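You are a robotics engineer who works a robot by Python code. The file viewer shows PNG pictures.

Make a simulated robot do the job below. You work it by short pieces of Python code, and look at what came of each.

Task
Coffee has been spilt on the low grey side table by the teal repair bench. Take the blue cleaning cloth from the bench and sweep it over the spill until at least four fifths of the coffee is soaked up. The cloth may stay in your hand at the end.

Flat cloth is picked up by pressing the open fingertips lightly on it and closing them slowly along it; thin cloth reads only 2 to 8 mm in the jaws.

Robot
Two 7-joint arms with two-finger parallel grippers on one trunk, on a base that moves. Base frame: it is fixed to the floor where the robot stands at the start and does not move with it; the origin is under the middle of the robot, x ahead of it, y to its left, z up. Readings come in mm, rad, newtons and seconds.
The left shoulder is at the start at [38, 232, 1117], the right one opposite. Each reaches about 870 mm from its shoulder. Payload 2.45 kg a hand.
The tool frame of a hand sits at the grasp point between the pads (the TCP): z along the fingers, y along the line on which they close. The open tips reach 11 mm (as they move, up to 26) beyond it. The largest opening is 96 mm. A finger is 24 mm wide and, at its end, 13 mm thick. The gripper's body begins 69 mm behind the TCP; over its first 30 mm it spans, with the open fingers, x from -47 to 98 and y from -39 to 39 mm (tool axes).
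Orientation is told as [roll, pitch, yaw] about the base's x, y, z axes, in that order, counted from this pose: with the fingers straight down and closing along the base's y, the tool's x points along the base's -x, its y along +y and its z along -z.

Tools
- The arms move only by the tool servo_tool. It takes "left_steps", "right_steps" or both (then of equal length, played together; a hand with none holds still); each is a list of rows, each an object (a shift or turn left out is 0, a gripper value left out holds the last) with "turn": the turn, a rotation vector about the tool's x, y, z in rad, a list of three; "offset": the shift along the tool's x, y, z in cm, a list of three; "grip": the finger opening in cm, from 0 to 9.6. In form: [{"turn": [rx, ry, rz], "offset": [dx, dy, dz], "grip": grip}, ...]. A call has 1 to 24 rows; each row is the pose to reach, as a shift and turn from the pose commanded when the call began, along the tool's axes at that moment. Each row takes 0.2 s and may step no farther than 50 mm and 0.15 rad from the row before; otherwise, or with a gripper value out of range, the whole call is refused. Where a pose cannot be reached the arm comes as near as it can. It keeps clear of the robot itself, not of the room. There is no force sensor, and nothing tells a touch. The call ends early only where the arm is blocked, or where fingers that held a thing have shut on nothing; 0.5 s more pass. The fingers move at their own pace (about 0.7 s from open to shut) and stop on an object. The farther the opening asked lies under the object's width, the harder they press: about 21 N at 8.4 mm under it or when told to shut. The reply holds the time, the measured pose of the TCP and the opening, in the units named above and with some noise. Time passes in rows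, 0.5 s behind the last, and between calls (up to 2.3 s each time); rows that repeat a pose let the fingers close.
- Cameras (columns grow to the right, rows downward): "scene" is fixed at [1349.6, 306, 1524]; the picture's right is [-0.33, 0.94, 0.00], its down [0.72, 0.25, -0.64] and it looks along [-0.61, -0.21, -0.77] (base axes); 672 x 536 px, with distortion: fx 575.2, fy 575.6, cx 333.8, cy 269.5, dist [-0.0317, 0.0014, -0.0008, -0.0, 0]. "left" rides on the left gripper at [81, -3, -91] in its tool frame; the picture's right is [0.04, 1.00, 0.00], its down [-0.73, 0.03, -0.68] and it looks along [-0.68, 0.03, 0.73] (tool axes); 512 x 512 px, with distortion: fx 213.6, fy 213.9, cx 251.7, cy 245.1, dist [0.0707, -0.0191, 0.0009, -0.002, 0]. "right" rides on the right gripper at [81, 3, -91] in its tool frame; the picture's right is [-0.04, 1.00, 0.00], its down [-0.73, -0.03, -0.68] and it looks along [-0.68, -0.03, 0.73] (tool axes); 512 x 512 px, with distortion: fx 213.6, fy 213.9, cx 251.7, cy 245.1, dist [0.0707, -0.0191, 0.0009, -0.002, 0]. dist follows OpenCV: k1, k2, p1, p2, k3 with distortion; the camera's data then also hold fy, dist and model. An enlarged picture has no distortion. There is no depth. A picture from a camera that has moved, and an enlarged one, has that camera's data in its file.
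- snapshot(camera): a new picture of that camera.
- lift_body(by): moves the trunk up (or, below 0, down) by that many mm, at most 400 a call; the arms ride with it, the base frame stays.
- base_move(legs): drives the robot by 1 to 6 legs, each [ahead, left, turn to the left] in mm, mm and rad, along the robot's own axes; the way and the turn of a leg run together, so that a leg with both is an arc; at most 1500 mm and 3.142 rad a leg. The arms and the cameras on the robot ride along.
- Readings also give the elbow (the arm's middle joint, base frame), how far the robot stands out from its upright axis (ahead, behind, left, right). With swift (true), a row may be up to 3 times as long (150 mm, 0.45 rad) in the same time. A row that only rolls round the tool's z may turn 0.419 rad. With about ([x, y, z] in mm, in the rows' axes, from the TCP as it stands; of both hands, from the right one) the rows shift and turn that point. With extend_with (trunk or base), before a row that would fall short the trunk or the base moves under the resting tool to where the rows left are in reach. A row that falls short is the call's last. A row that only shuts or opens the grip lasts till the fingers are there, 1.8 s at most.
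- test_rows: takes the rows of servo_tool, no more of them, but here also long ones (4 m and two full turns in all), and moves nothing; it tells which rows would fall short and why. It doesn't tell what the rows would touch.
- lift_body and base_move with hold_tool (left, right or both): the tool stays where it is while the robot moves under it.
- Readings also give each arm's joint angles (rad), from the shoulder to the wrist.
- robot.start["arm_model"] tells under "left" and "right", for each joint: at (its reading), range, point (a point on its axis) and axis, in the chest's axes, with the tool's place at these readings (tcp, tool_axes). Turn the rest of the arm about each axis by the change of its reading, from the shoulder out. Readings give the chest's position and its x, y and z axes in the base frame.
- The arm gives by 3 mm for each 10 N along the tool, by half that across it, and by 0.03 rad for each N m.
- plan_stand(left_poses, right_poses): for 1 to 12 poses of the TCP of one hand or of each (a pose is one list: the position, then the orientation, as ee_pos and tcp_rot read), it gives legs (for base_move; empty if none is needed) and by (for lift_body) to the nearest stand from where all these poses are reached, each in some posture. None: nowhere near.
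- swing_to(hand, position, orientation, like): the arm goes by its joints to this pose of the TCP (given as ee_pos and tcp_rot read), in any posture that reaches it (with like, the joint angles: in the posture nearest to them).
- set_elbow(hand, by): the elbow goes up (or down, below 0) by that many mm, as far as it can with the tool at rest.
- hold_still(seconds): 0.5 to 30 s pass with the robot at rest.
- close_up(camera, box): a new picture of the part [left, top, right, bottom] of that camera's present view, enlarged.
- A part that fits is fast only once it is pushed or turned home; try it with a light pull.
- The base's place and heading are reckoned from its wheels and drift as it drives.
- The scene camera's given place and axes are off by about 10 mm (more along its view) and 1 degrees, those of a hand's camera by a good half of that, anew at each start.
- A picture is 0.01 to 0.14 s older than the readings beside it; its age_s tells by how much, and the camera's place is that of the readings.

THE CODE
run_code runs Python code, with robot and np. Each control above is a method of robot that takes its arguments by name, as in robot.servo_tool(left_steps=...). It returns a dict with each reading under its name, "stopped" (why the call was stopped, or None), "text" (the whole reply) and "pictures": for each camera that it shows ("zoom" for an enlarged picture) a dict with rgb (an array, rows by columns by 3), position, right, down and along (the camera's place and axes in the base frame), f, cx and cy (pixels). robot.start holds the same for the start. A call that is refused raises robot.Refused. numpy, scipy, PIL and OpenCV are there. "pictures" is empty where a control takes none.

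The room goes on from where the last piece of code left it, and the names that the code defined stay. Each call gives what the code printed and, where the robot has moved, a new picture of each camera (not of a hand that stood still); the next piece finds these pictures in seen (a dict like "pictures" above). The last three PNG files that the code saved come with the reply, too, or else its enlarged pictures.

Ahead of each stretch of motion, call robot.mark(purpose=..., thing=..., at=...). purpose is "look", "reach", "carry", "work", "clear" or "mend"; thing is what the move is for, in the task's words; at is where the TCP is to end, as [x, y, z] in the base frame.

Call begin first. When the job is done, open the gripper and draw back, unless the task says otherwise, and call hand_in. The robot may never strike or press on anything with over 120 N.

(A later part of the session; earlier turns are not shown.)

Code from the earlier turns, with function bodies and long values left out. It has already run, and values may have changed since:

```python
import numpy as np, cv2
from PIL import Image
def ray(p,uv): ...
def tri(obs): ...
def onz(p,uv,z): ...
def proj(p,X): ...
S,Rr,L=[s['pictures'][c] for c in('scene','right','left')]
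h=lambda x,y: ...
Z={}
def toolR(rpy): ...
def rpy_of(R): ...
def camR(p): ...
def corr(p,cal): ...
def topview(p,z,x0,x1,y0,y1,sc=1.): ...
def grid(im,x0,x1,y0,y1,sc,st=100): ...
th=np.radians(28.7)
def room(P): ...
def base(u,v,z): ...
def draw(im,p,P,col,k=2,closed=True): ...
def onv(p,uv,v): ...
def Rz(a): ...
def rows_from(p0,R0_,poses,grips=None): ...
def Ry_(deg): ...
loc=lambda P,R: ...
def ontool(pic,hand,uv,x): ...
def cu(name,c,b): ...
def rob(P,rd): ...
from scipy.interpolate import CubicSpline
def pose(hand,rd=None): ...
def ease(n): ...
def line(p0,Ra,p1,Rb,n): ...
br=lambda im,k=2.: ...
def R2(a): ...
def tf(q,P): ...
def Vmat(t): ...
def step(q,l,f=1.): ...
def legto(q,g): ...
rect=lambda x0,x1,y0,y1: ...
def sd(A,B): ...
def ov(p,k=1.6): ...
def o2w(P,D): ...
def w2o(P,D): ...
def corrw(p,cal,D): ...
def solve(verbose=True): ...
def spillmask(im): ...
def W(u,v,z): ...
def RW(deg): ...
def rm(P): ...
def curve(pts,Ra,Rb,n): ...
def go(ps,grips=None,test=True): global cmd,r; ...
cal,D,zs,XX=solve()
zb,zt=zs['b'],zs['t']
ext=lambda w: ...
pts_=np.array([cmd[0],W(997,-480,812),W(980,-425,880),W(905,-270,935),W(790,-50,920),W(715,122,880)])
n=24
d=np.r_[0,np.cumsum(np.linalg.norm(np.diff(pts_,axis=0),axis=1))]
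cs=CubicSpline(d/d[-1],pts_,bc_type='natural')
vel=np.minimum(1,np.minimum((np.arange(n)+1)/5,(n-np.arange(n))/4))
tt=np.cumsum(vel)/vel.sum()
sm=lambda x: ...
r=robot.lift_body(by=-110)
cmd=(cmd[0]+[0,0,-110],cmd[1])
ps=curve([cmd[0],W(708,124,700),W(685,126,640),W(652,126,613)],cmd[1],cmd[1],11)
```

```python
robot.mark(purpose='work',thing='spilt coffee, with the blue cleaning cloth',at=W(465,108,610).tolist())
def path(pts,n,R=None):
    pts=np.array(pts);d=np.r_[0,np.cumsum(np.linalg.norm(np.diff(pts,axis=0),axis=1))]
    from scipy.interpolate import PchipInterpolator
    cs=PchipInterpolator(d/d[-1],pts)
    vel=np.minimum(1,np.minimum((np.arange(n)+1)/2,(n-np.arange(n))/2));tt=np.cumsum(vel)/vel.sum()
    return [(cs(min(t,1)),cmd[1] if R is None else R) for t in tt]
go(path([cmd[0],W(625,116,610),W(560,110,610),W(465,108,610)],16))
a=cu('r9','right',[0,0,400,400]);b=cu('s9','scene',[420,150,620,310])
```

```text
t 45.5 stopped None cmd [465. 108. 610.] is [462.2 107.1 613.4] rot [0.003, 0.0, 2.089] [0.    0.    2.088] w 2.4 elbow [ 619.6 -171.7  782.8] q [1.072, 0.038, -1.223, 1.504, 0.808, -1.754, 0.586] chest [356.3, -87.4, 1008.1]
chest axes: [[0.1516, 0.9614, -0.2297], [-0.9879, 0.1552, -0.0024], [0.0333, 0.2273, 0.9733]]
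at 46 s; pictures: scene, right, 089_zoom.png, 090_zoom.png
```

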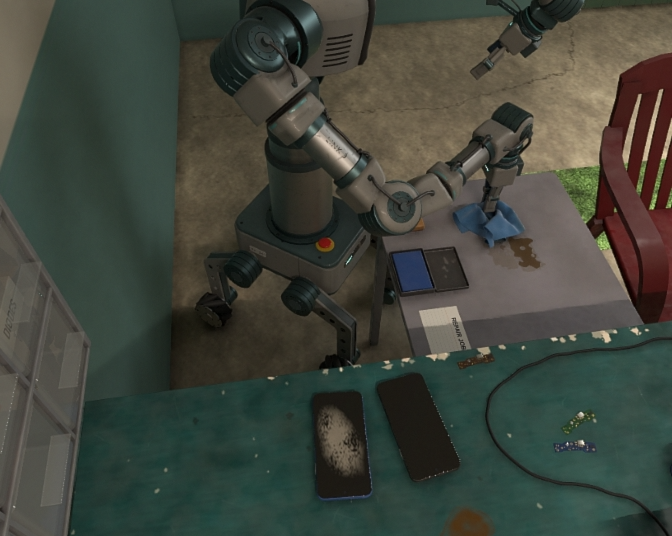

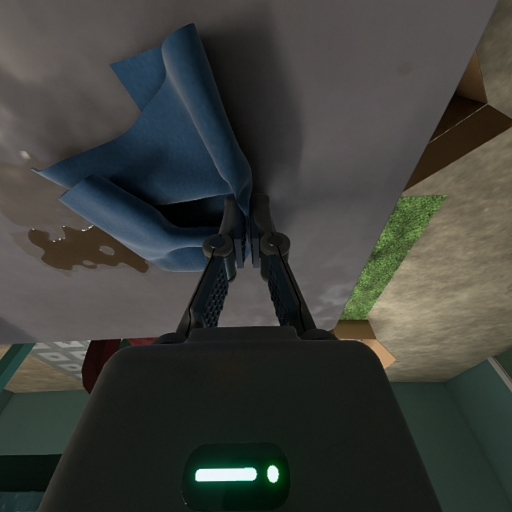

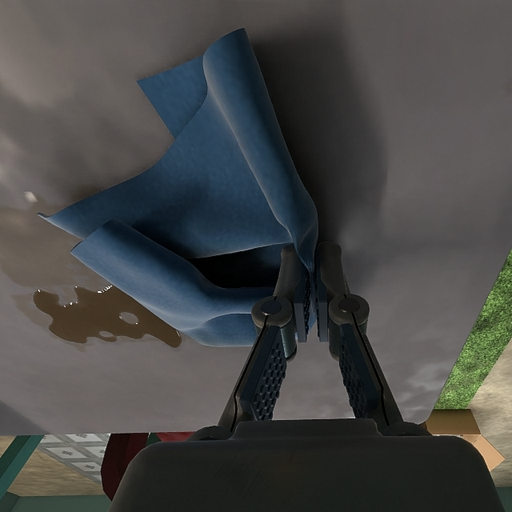

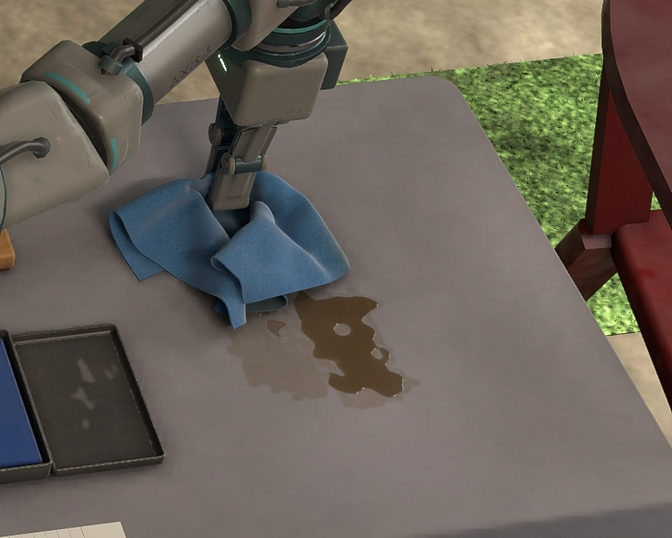

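```python
C=corr(Z['s9'],cal);print([room(onz(C,uv,zt))[:2] for uv in[(298,294),(380,302),(405,385),(332,385),(228,348),(255,385),(420,382)]])
robot.mark(purpose='work',thing='spilt coffee, with the blue cleaning cloth',at=W(712,142,609).tolist())
go(path([cmd[0],W(490,135,610),W(540,142,609),W(712,142,609)],22))
a=cu('r10','right',[112,0,512,400]);b=cu('s10','scene',[420,170,620,330])
```

```text
[array([545.9, 131.5]), array([561. , 182.1]), array([630.6, 171.4]), array([623.5, 126. ]), array([583.8,  71.2]), array([616.1,  78. ]), array([629.7, 181.7])]
t 50.5 stopped None cmd [712. 142. 609.] is [711.  142.8 610.8] rot [0.003, 0.0, 2.089] [0.    0.    2.088] w 1.9 elbow [ 682.8 -177.6  839. ] q [1.26, 0.201, -1.086, 1.005, 0.941, -1.559, 0.002] chest [356.8, -86.9, 1007.4]
chest axes: [[0.1514, 0.9613, -0.2303], [-0.9879, 0.1552, -0.0018], [0.034, 0.2278, 0.9731]]
at 50 s; pictures: scene, right, 094_zoom.png, 095_zoom.png
```

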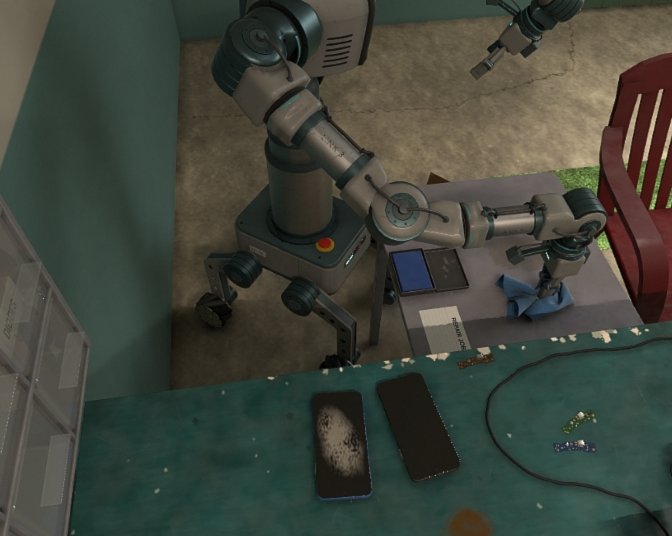

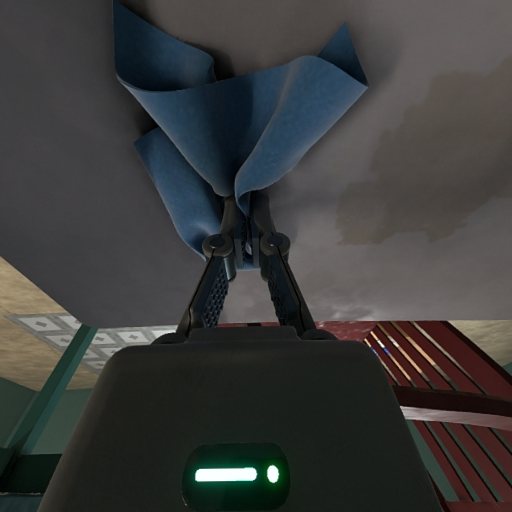

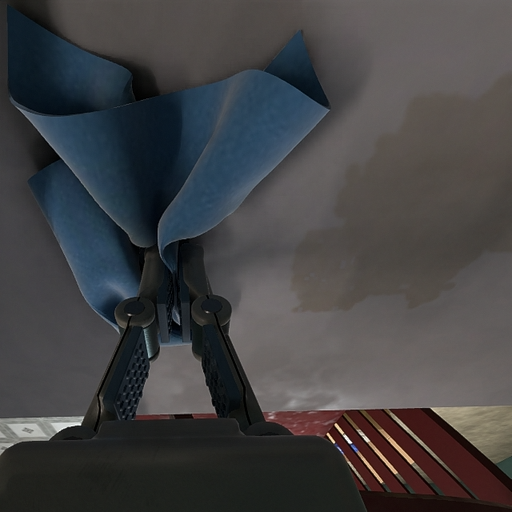

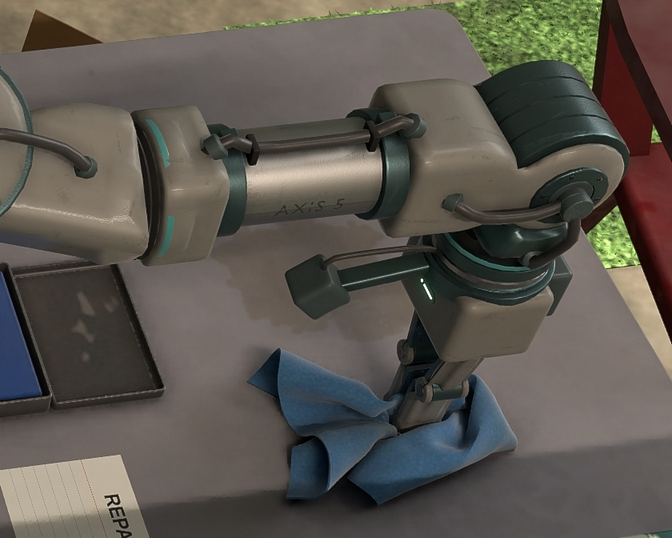

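```python
def roomview(p,u0=400,u1=780,v0=-40,v1=300,sc=1.5):
    q=dict(corrw(p,cal,D));Rr_=Rz(-th)
    for k in('position','right','down','along'):q[k]=Rr_@np.array(q[k])
    return topview(q,zt,u0,u1,v0,v1,sc)
Bx=(400,780,-40,300,1.5)
def tint(im):
    f=cv2.GaussianBlur(im.astype('f4'),(0,0),1.5)+1;return np.log(f[...,0]/f[...,2])
def show(nms,fn):
    top=[];bot=[]
    for nm in nms:
        im=roomview(Z[nm]);t=tint(im);top.append(grid(br(im,1.7),*Bx,st=50))
        bot.append(cv2.applyColorMap(np.clip((t+.05)/.4*255,0,255).astype('u1'),cv2.COLORMAP_VIRIDIS)[...,::-1])
        px=lambda u,v:im[int((780-u)*1.5)-4:int((780-u)*1.5)+4,int((300-v)*1.5)-4:int((300-v)*1.5)+4].mean((0,1)).round(1)
        print(nm,px(595,100),px(585,150),px(590,40),px(590,215))
    Image.fromarray(np.vstack([np.hstack(top),np.hstack(bot)])).save(fn)
show(['s_pad','s9','r10'],'a.png')
```

```text
s_pad [61.8 36.5 14.4] [65.8 41.  17.3] [121.4 111.3 106.8] [0. 0. 0.]
s9 [110.3  97.8  87.2] [89.1 73.1 56.7] [118.4 108.7 104.6] [124.7 114.5 108.9]
r10 [81.1 75.1 69.2] [74.1 69.9 65.5] [0. 0. 0.] [103.1  98.3  96.8]
at 50 s; pictures: a.png
```

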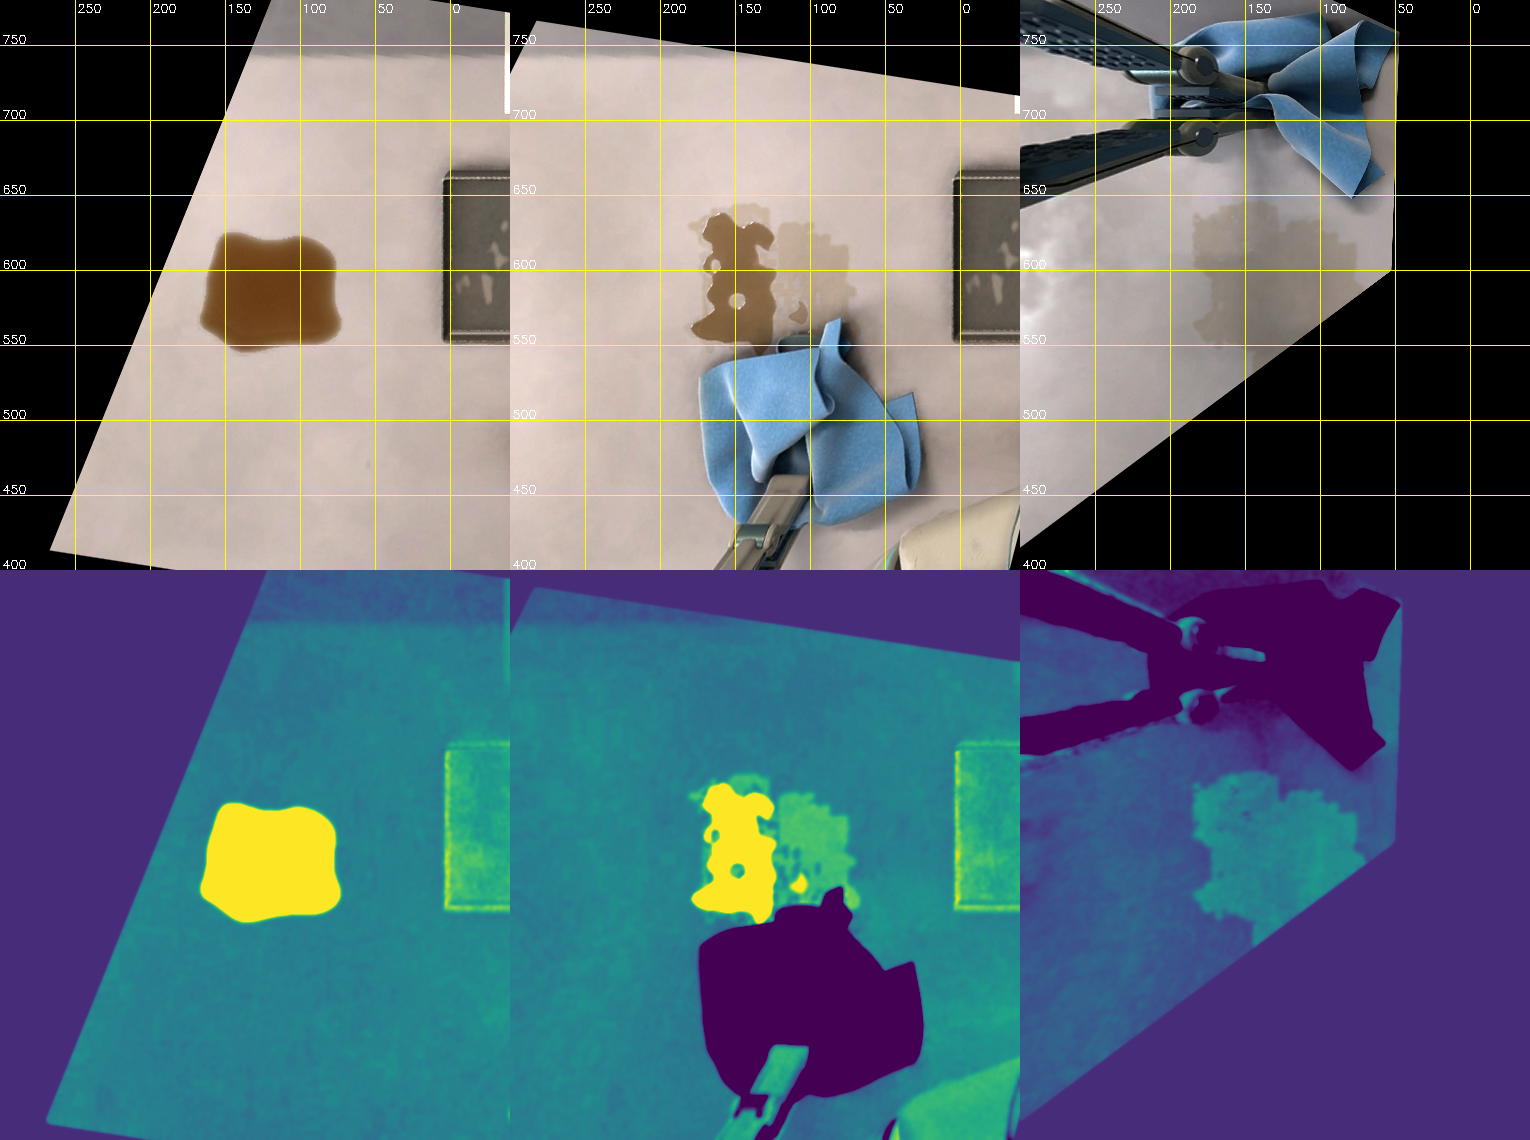

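```python
robot.mark(purpose='work',thing='spilt coffee, with the blue cleaning cloth',at=W(465,132,607).tolist())
go(path([cmd[0],W(670,134,606),W(560,132,606),W(465,132,607)],22))
a=cu('r11','right',[0,0,400,400]);b=cu('s11','scene',[420,150,620,310])
show(['s9','s11','r11'],'a.png');Image.fromarray(b['rgb']).save('b.png')
```

```text
t 55.3 stopped None cmd [465. 132. 607.] is [463.1 131.6 608.8] rot [0.003, 0.0, 2.089] [0.    0.    2.088] w 2.3 elbow [ 605.1 -158.4  792. ] q [1.098, -0.017, -1.216, 1.386, 0.805, -1.719, 0.539] chest [356.3, -87.6, 1008.2]
chest axes: [[0.1516, 0.9614, -0.2295], [-0.9879, 0.1552, -0.0024], [0.0334, 0.227, 0.9733]]
s9 [110.3  97.8  87.2] [89.1 73.1 56.7] [118.4 108.7 104.6] [124.7 114.5 108.9]
s11 [113.2 101.8  92.8] [115.5 104.1  94.8] [117.6 107.7 103.5] [124.5 114.3 109.4]
r11 [120.3 110.5 101.5] [107.8 100.2  94.2] [0. 0. 0.] [111.2 105.8 103.8]
at 55 s; pictures: scene, right, a.png, b.png
```

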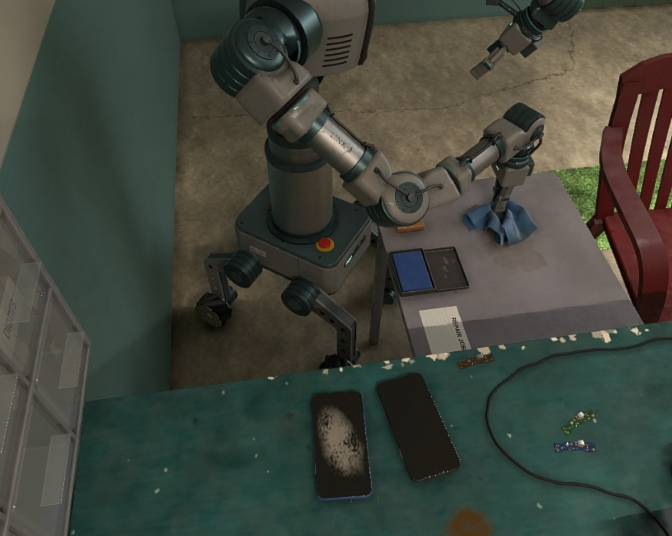

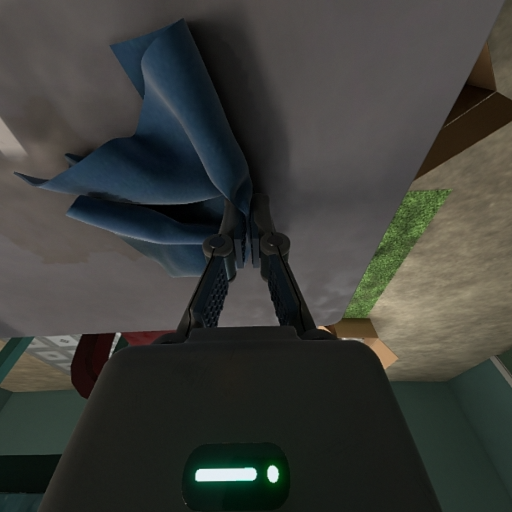

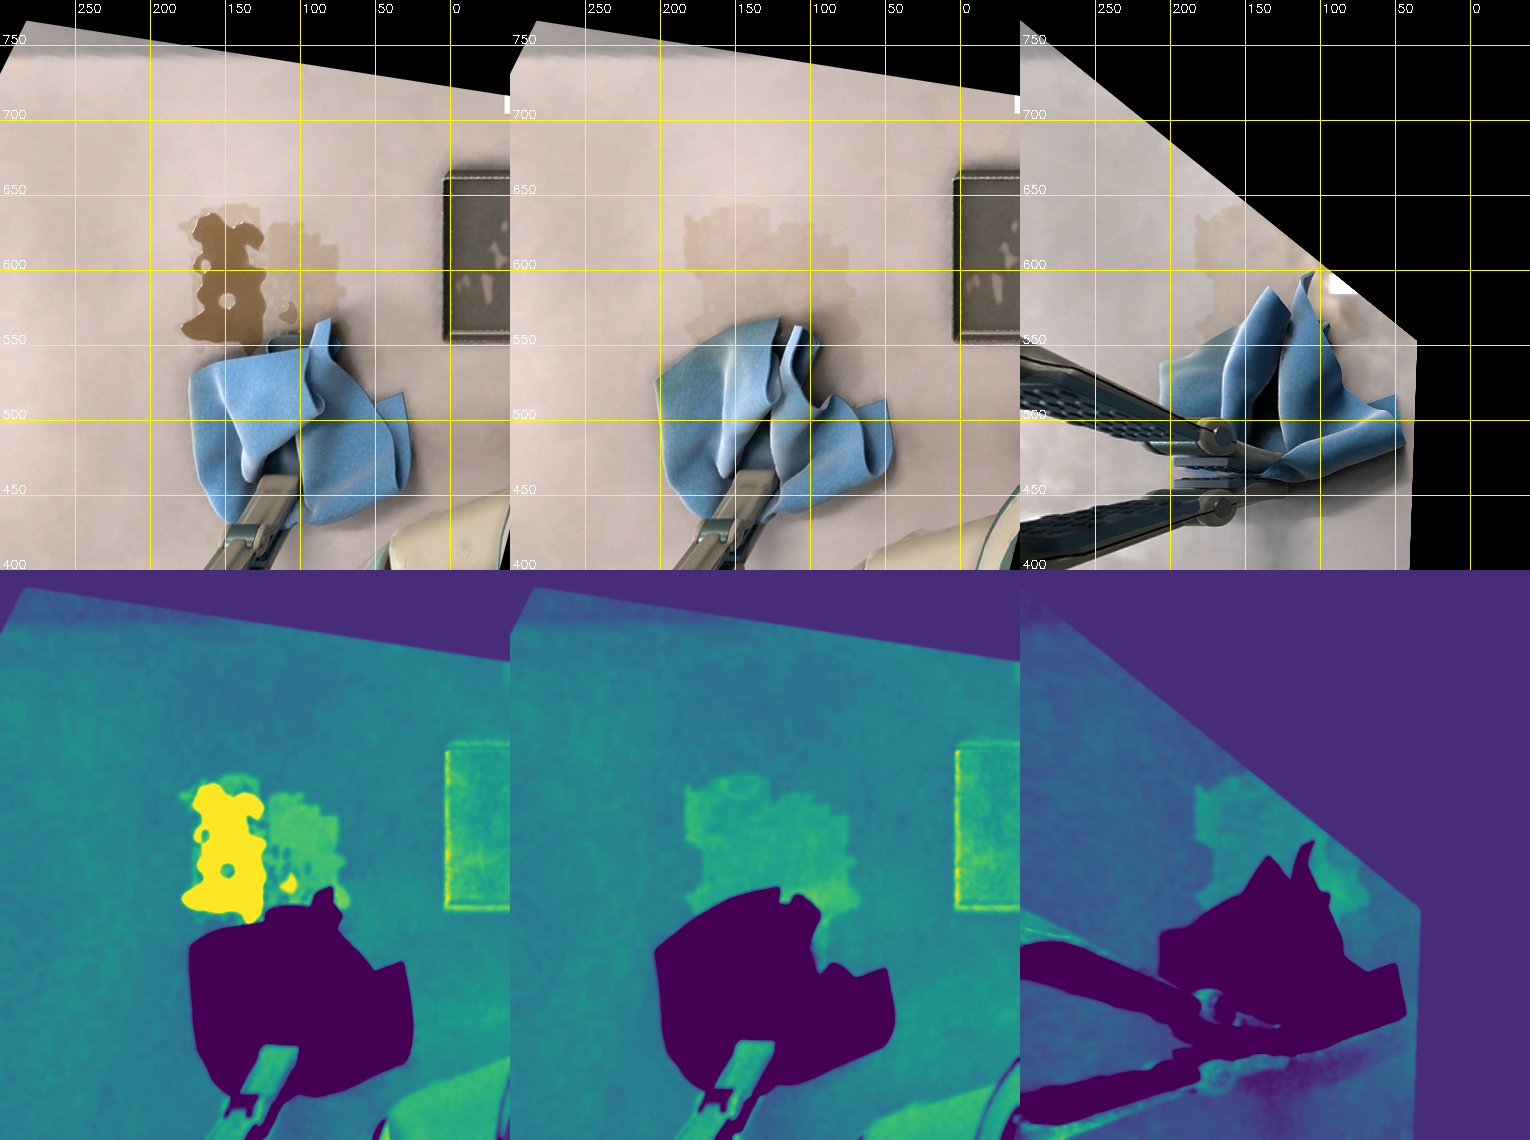

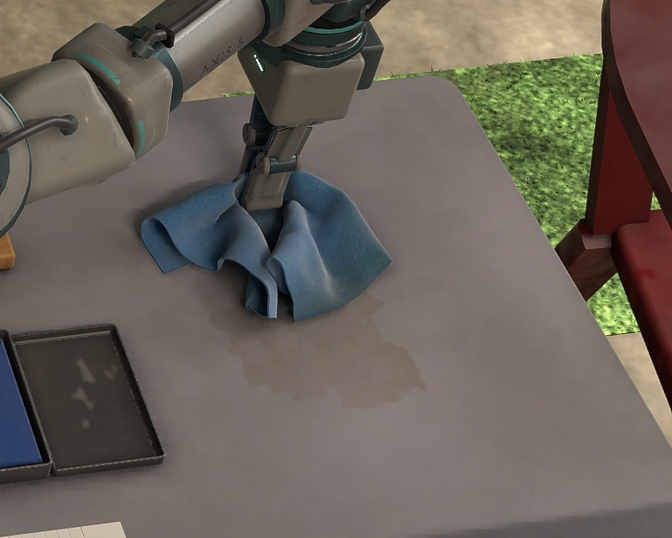

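```python
robot.mark(purpose='clear',thing='blue cleaning cloth',at=W(505,135,800).tolist())
go(curve([cmd[0],W(478,133,700),W(505,135,800)],cmd[1],cmd[1],10))
a=cu('r12','right',[0,0,400,400]);b=cu('s12','scene',[370,150,620,350])
show(['s_pad','s12','r12'],'a.png');Image.fromarray(b['rgb']).save('b.png')
def amount(nm):
    im=roomview(Z[nm],440,680,40,195,1.5);t=tint(im);bg=np.median(np.r_[t[:30].ravel(),t[:,-20:].ravel()]);e=t-bg;m=(e>.035)&(im.sum(-1)>0)
    return round(float(e[m].sum()/2.25)),round(m.sum()/2.25),round(float(e.max()),2)
print(amount('s_pad'),amount('s12'))
d=np.abs(cv2.GaussianBlur(r['pictures']['scene']['rgb'],(3,3),0).astype(int)-cv2.GaussianBlur(S['rgb'],(3,3),0)) if 'scene' in r['pictures'] else np.abs(cv2.GaussianBlur(robot.snapshot(camera='scene')['pictures']['scene']['rgb'],(3,3),0).astype(int)-cv2.GaussianBlur(S['rgb'],(3,3),0))
Image.fromarray(np.clip(d*4,0,255).astype('u1')).save('diff.png')
```

```text
t 57.6 stopped None cmd [505. 135. 800.] is [503.4 133.6 802. ] rot [0.003, 0.0, 2.089] [0.    0.    2.088] w 2.2 elbow [ 684.7 -129.7  954.8] q [1.637, 0.112, -1.351, 1.536, 1.4, -1.759, 0.717] chest [356.3, -87.2, 1008.3]
chest axes: [[0.1516, 0.9614, -0.2296], [-0.9879, 0.1552, -0.0024], [0.0334, 0.2272, 0.9733]]
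s_pad [61.8 36.5 14.4] [65.8 41.  17.3] [121.4 111.3 106.8] [0. 0. 0.]
s12 [114.4 103.4  94.8] [119.  108.2  99.2] [120.6 110.3 106. ] [124.  114.2 108.4]
r12 [99.1 93.5 89.2] [24.2 34.2 39.6] [110.1 104.7 103.1] [105.2 115.  126. ]
(6211, 6463, 1.45) (475, 9136, 0.09)
at 60 s; pictures: scene, right, a.png, b.png, diff.png
```

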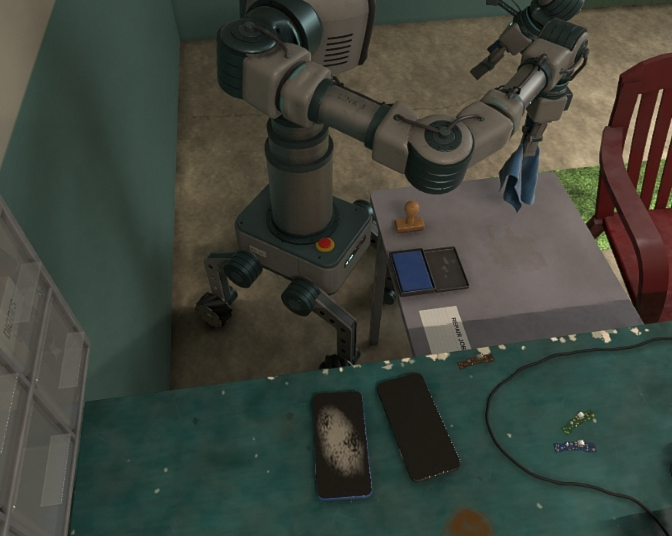

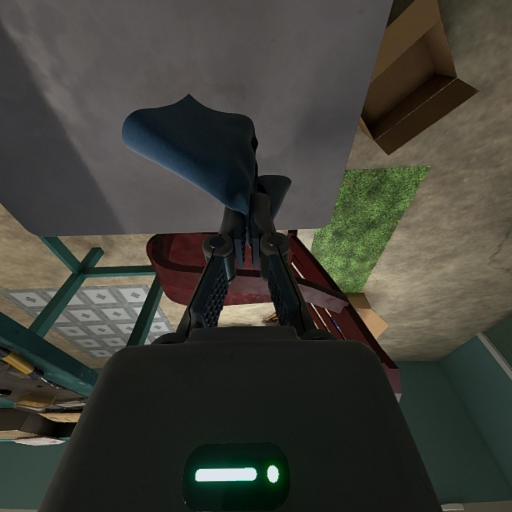

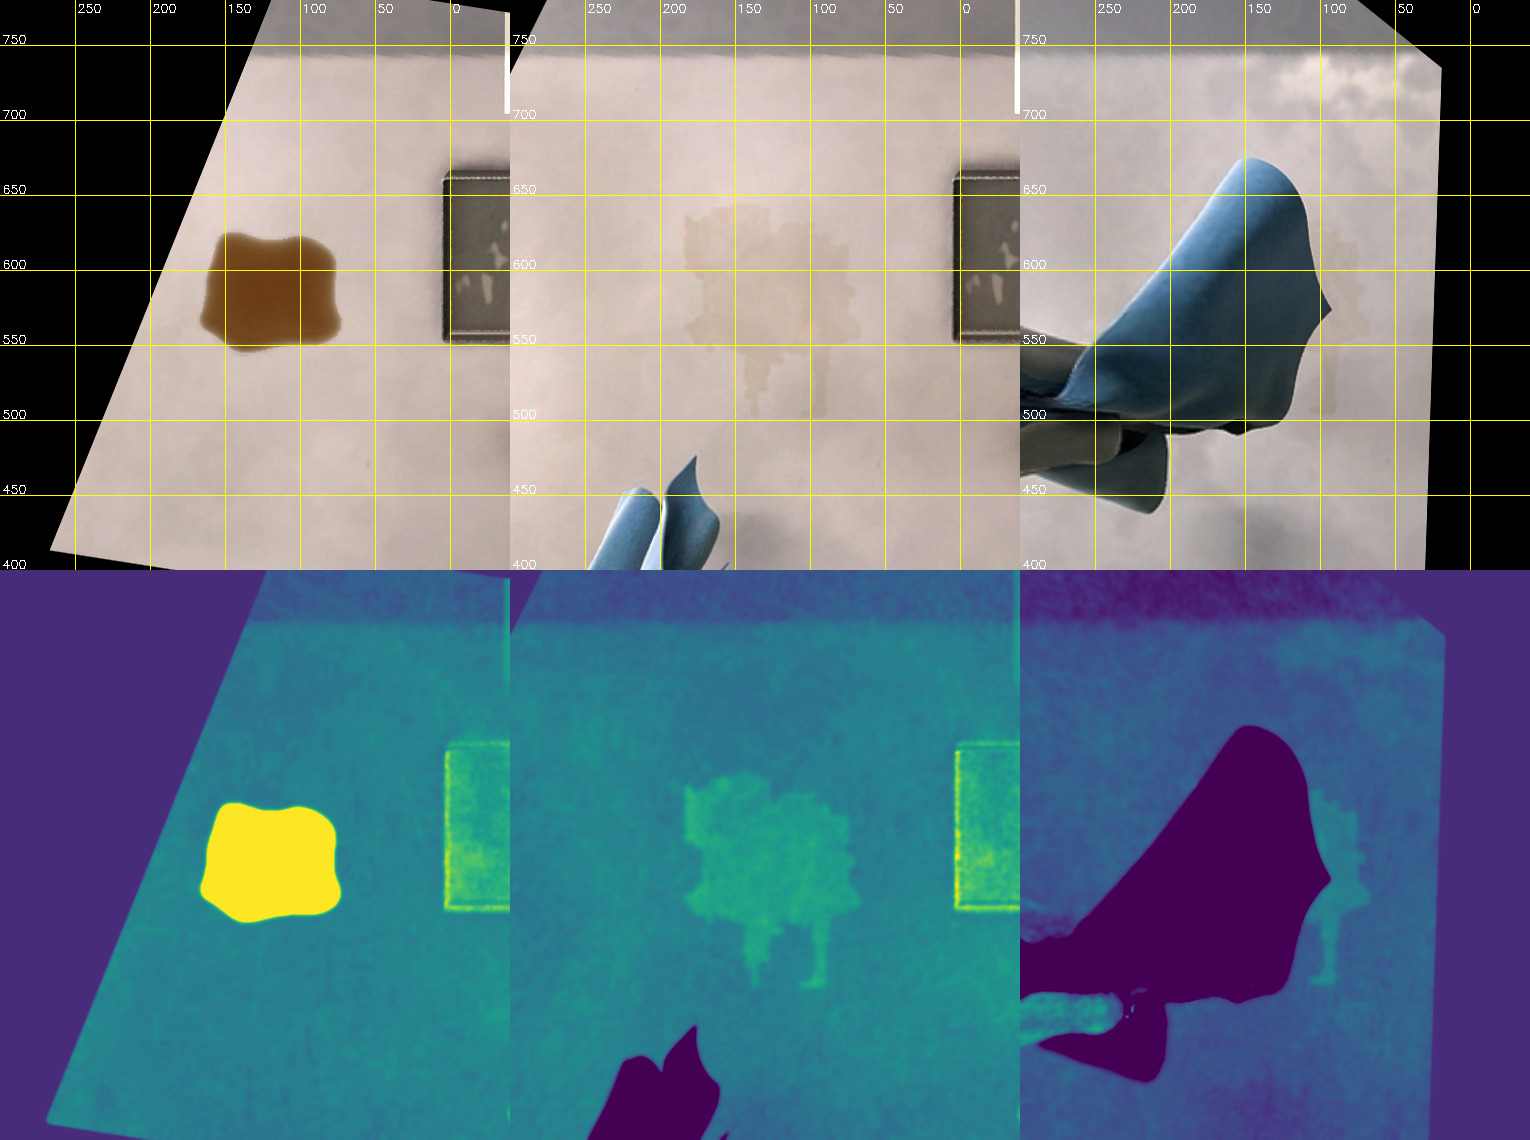

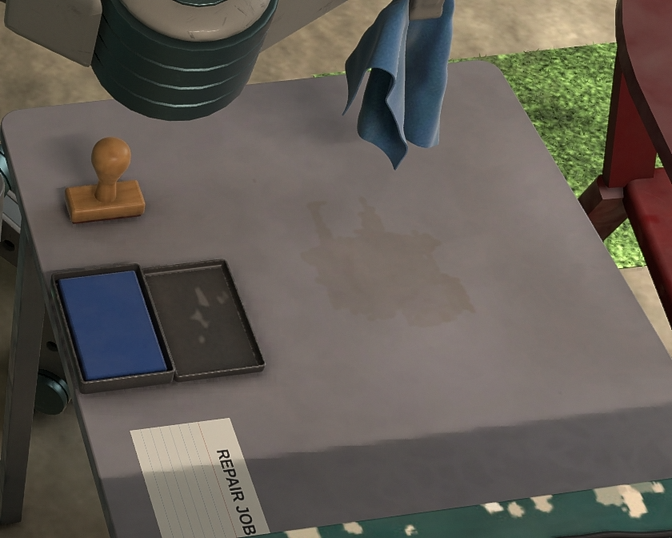

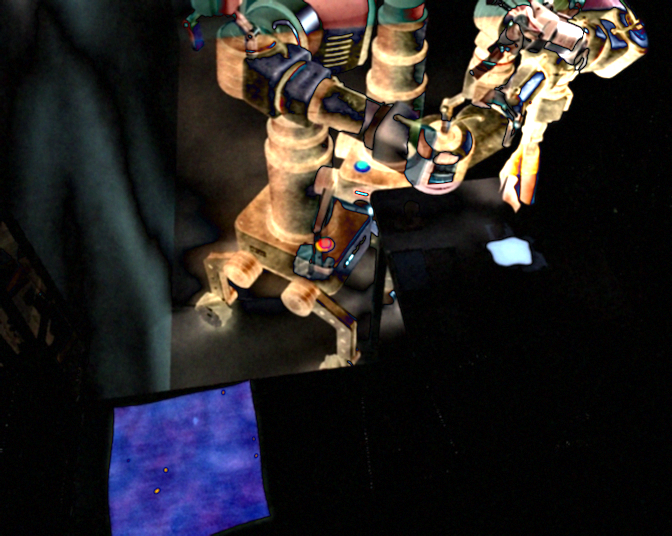

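Request:
hand_in()

```text
Handed in.
```

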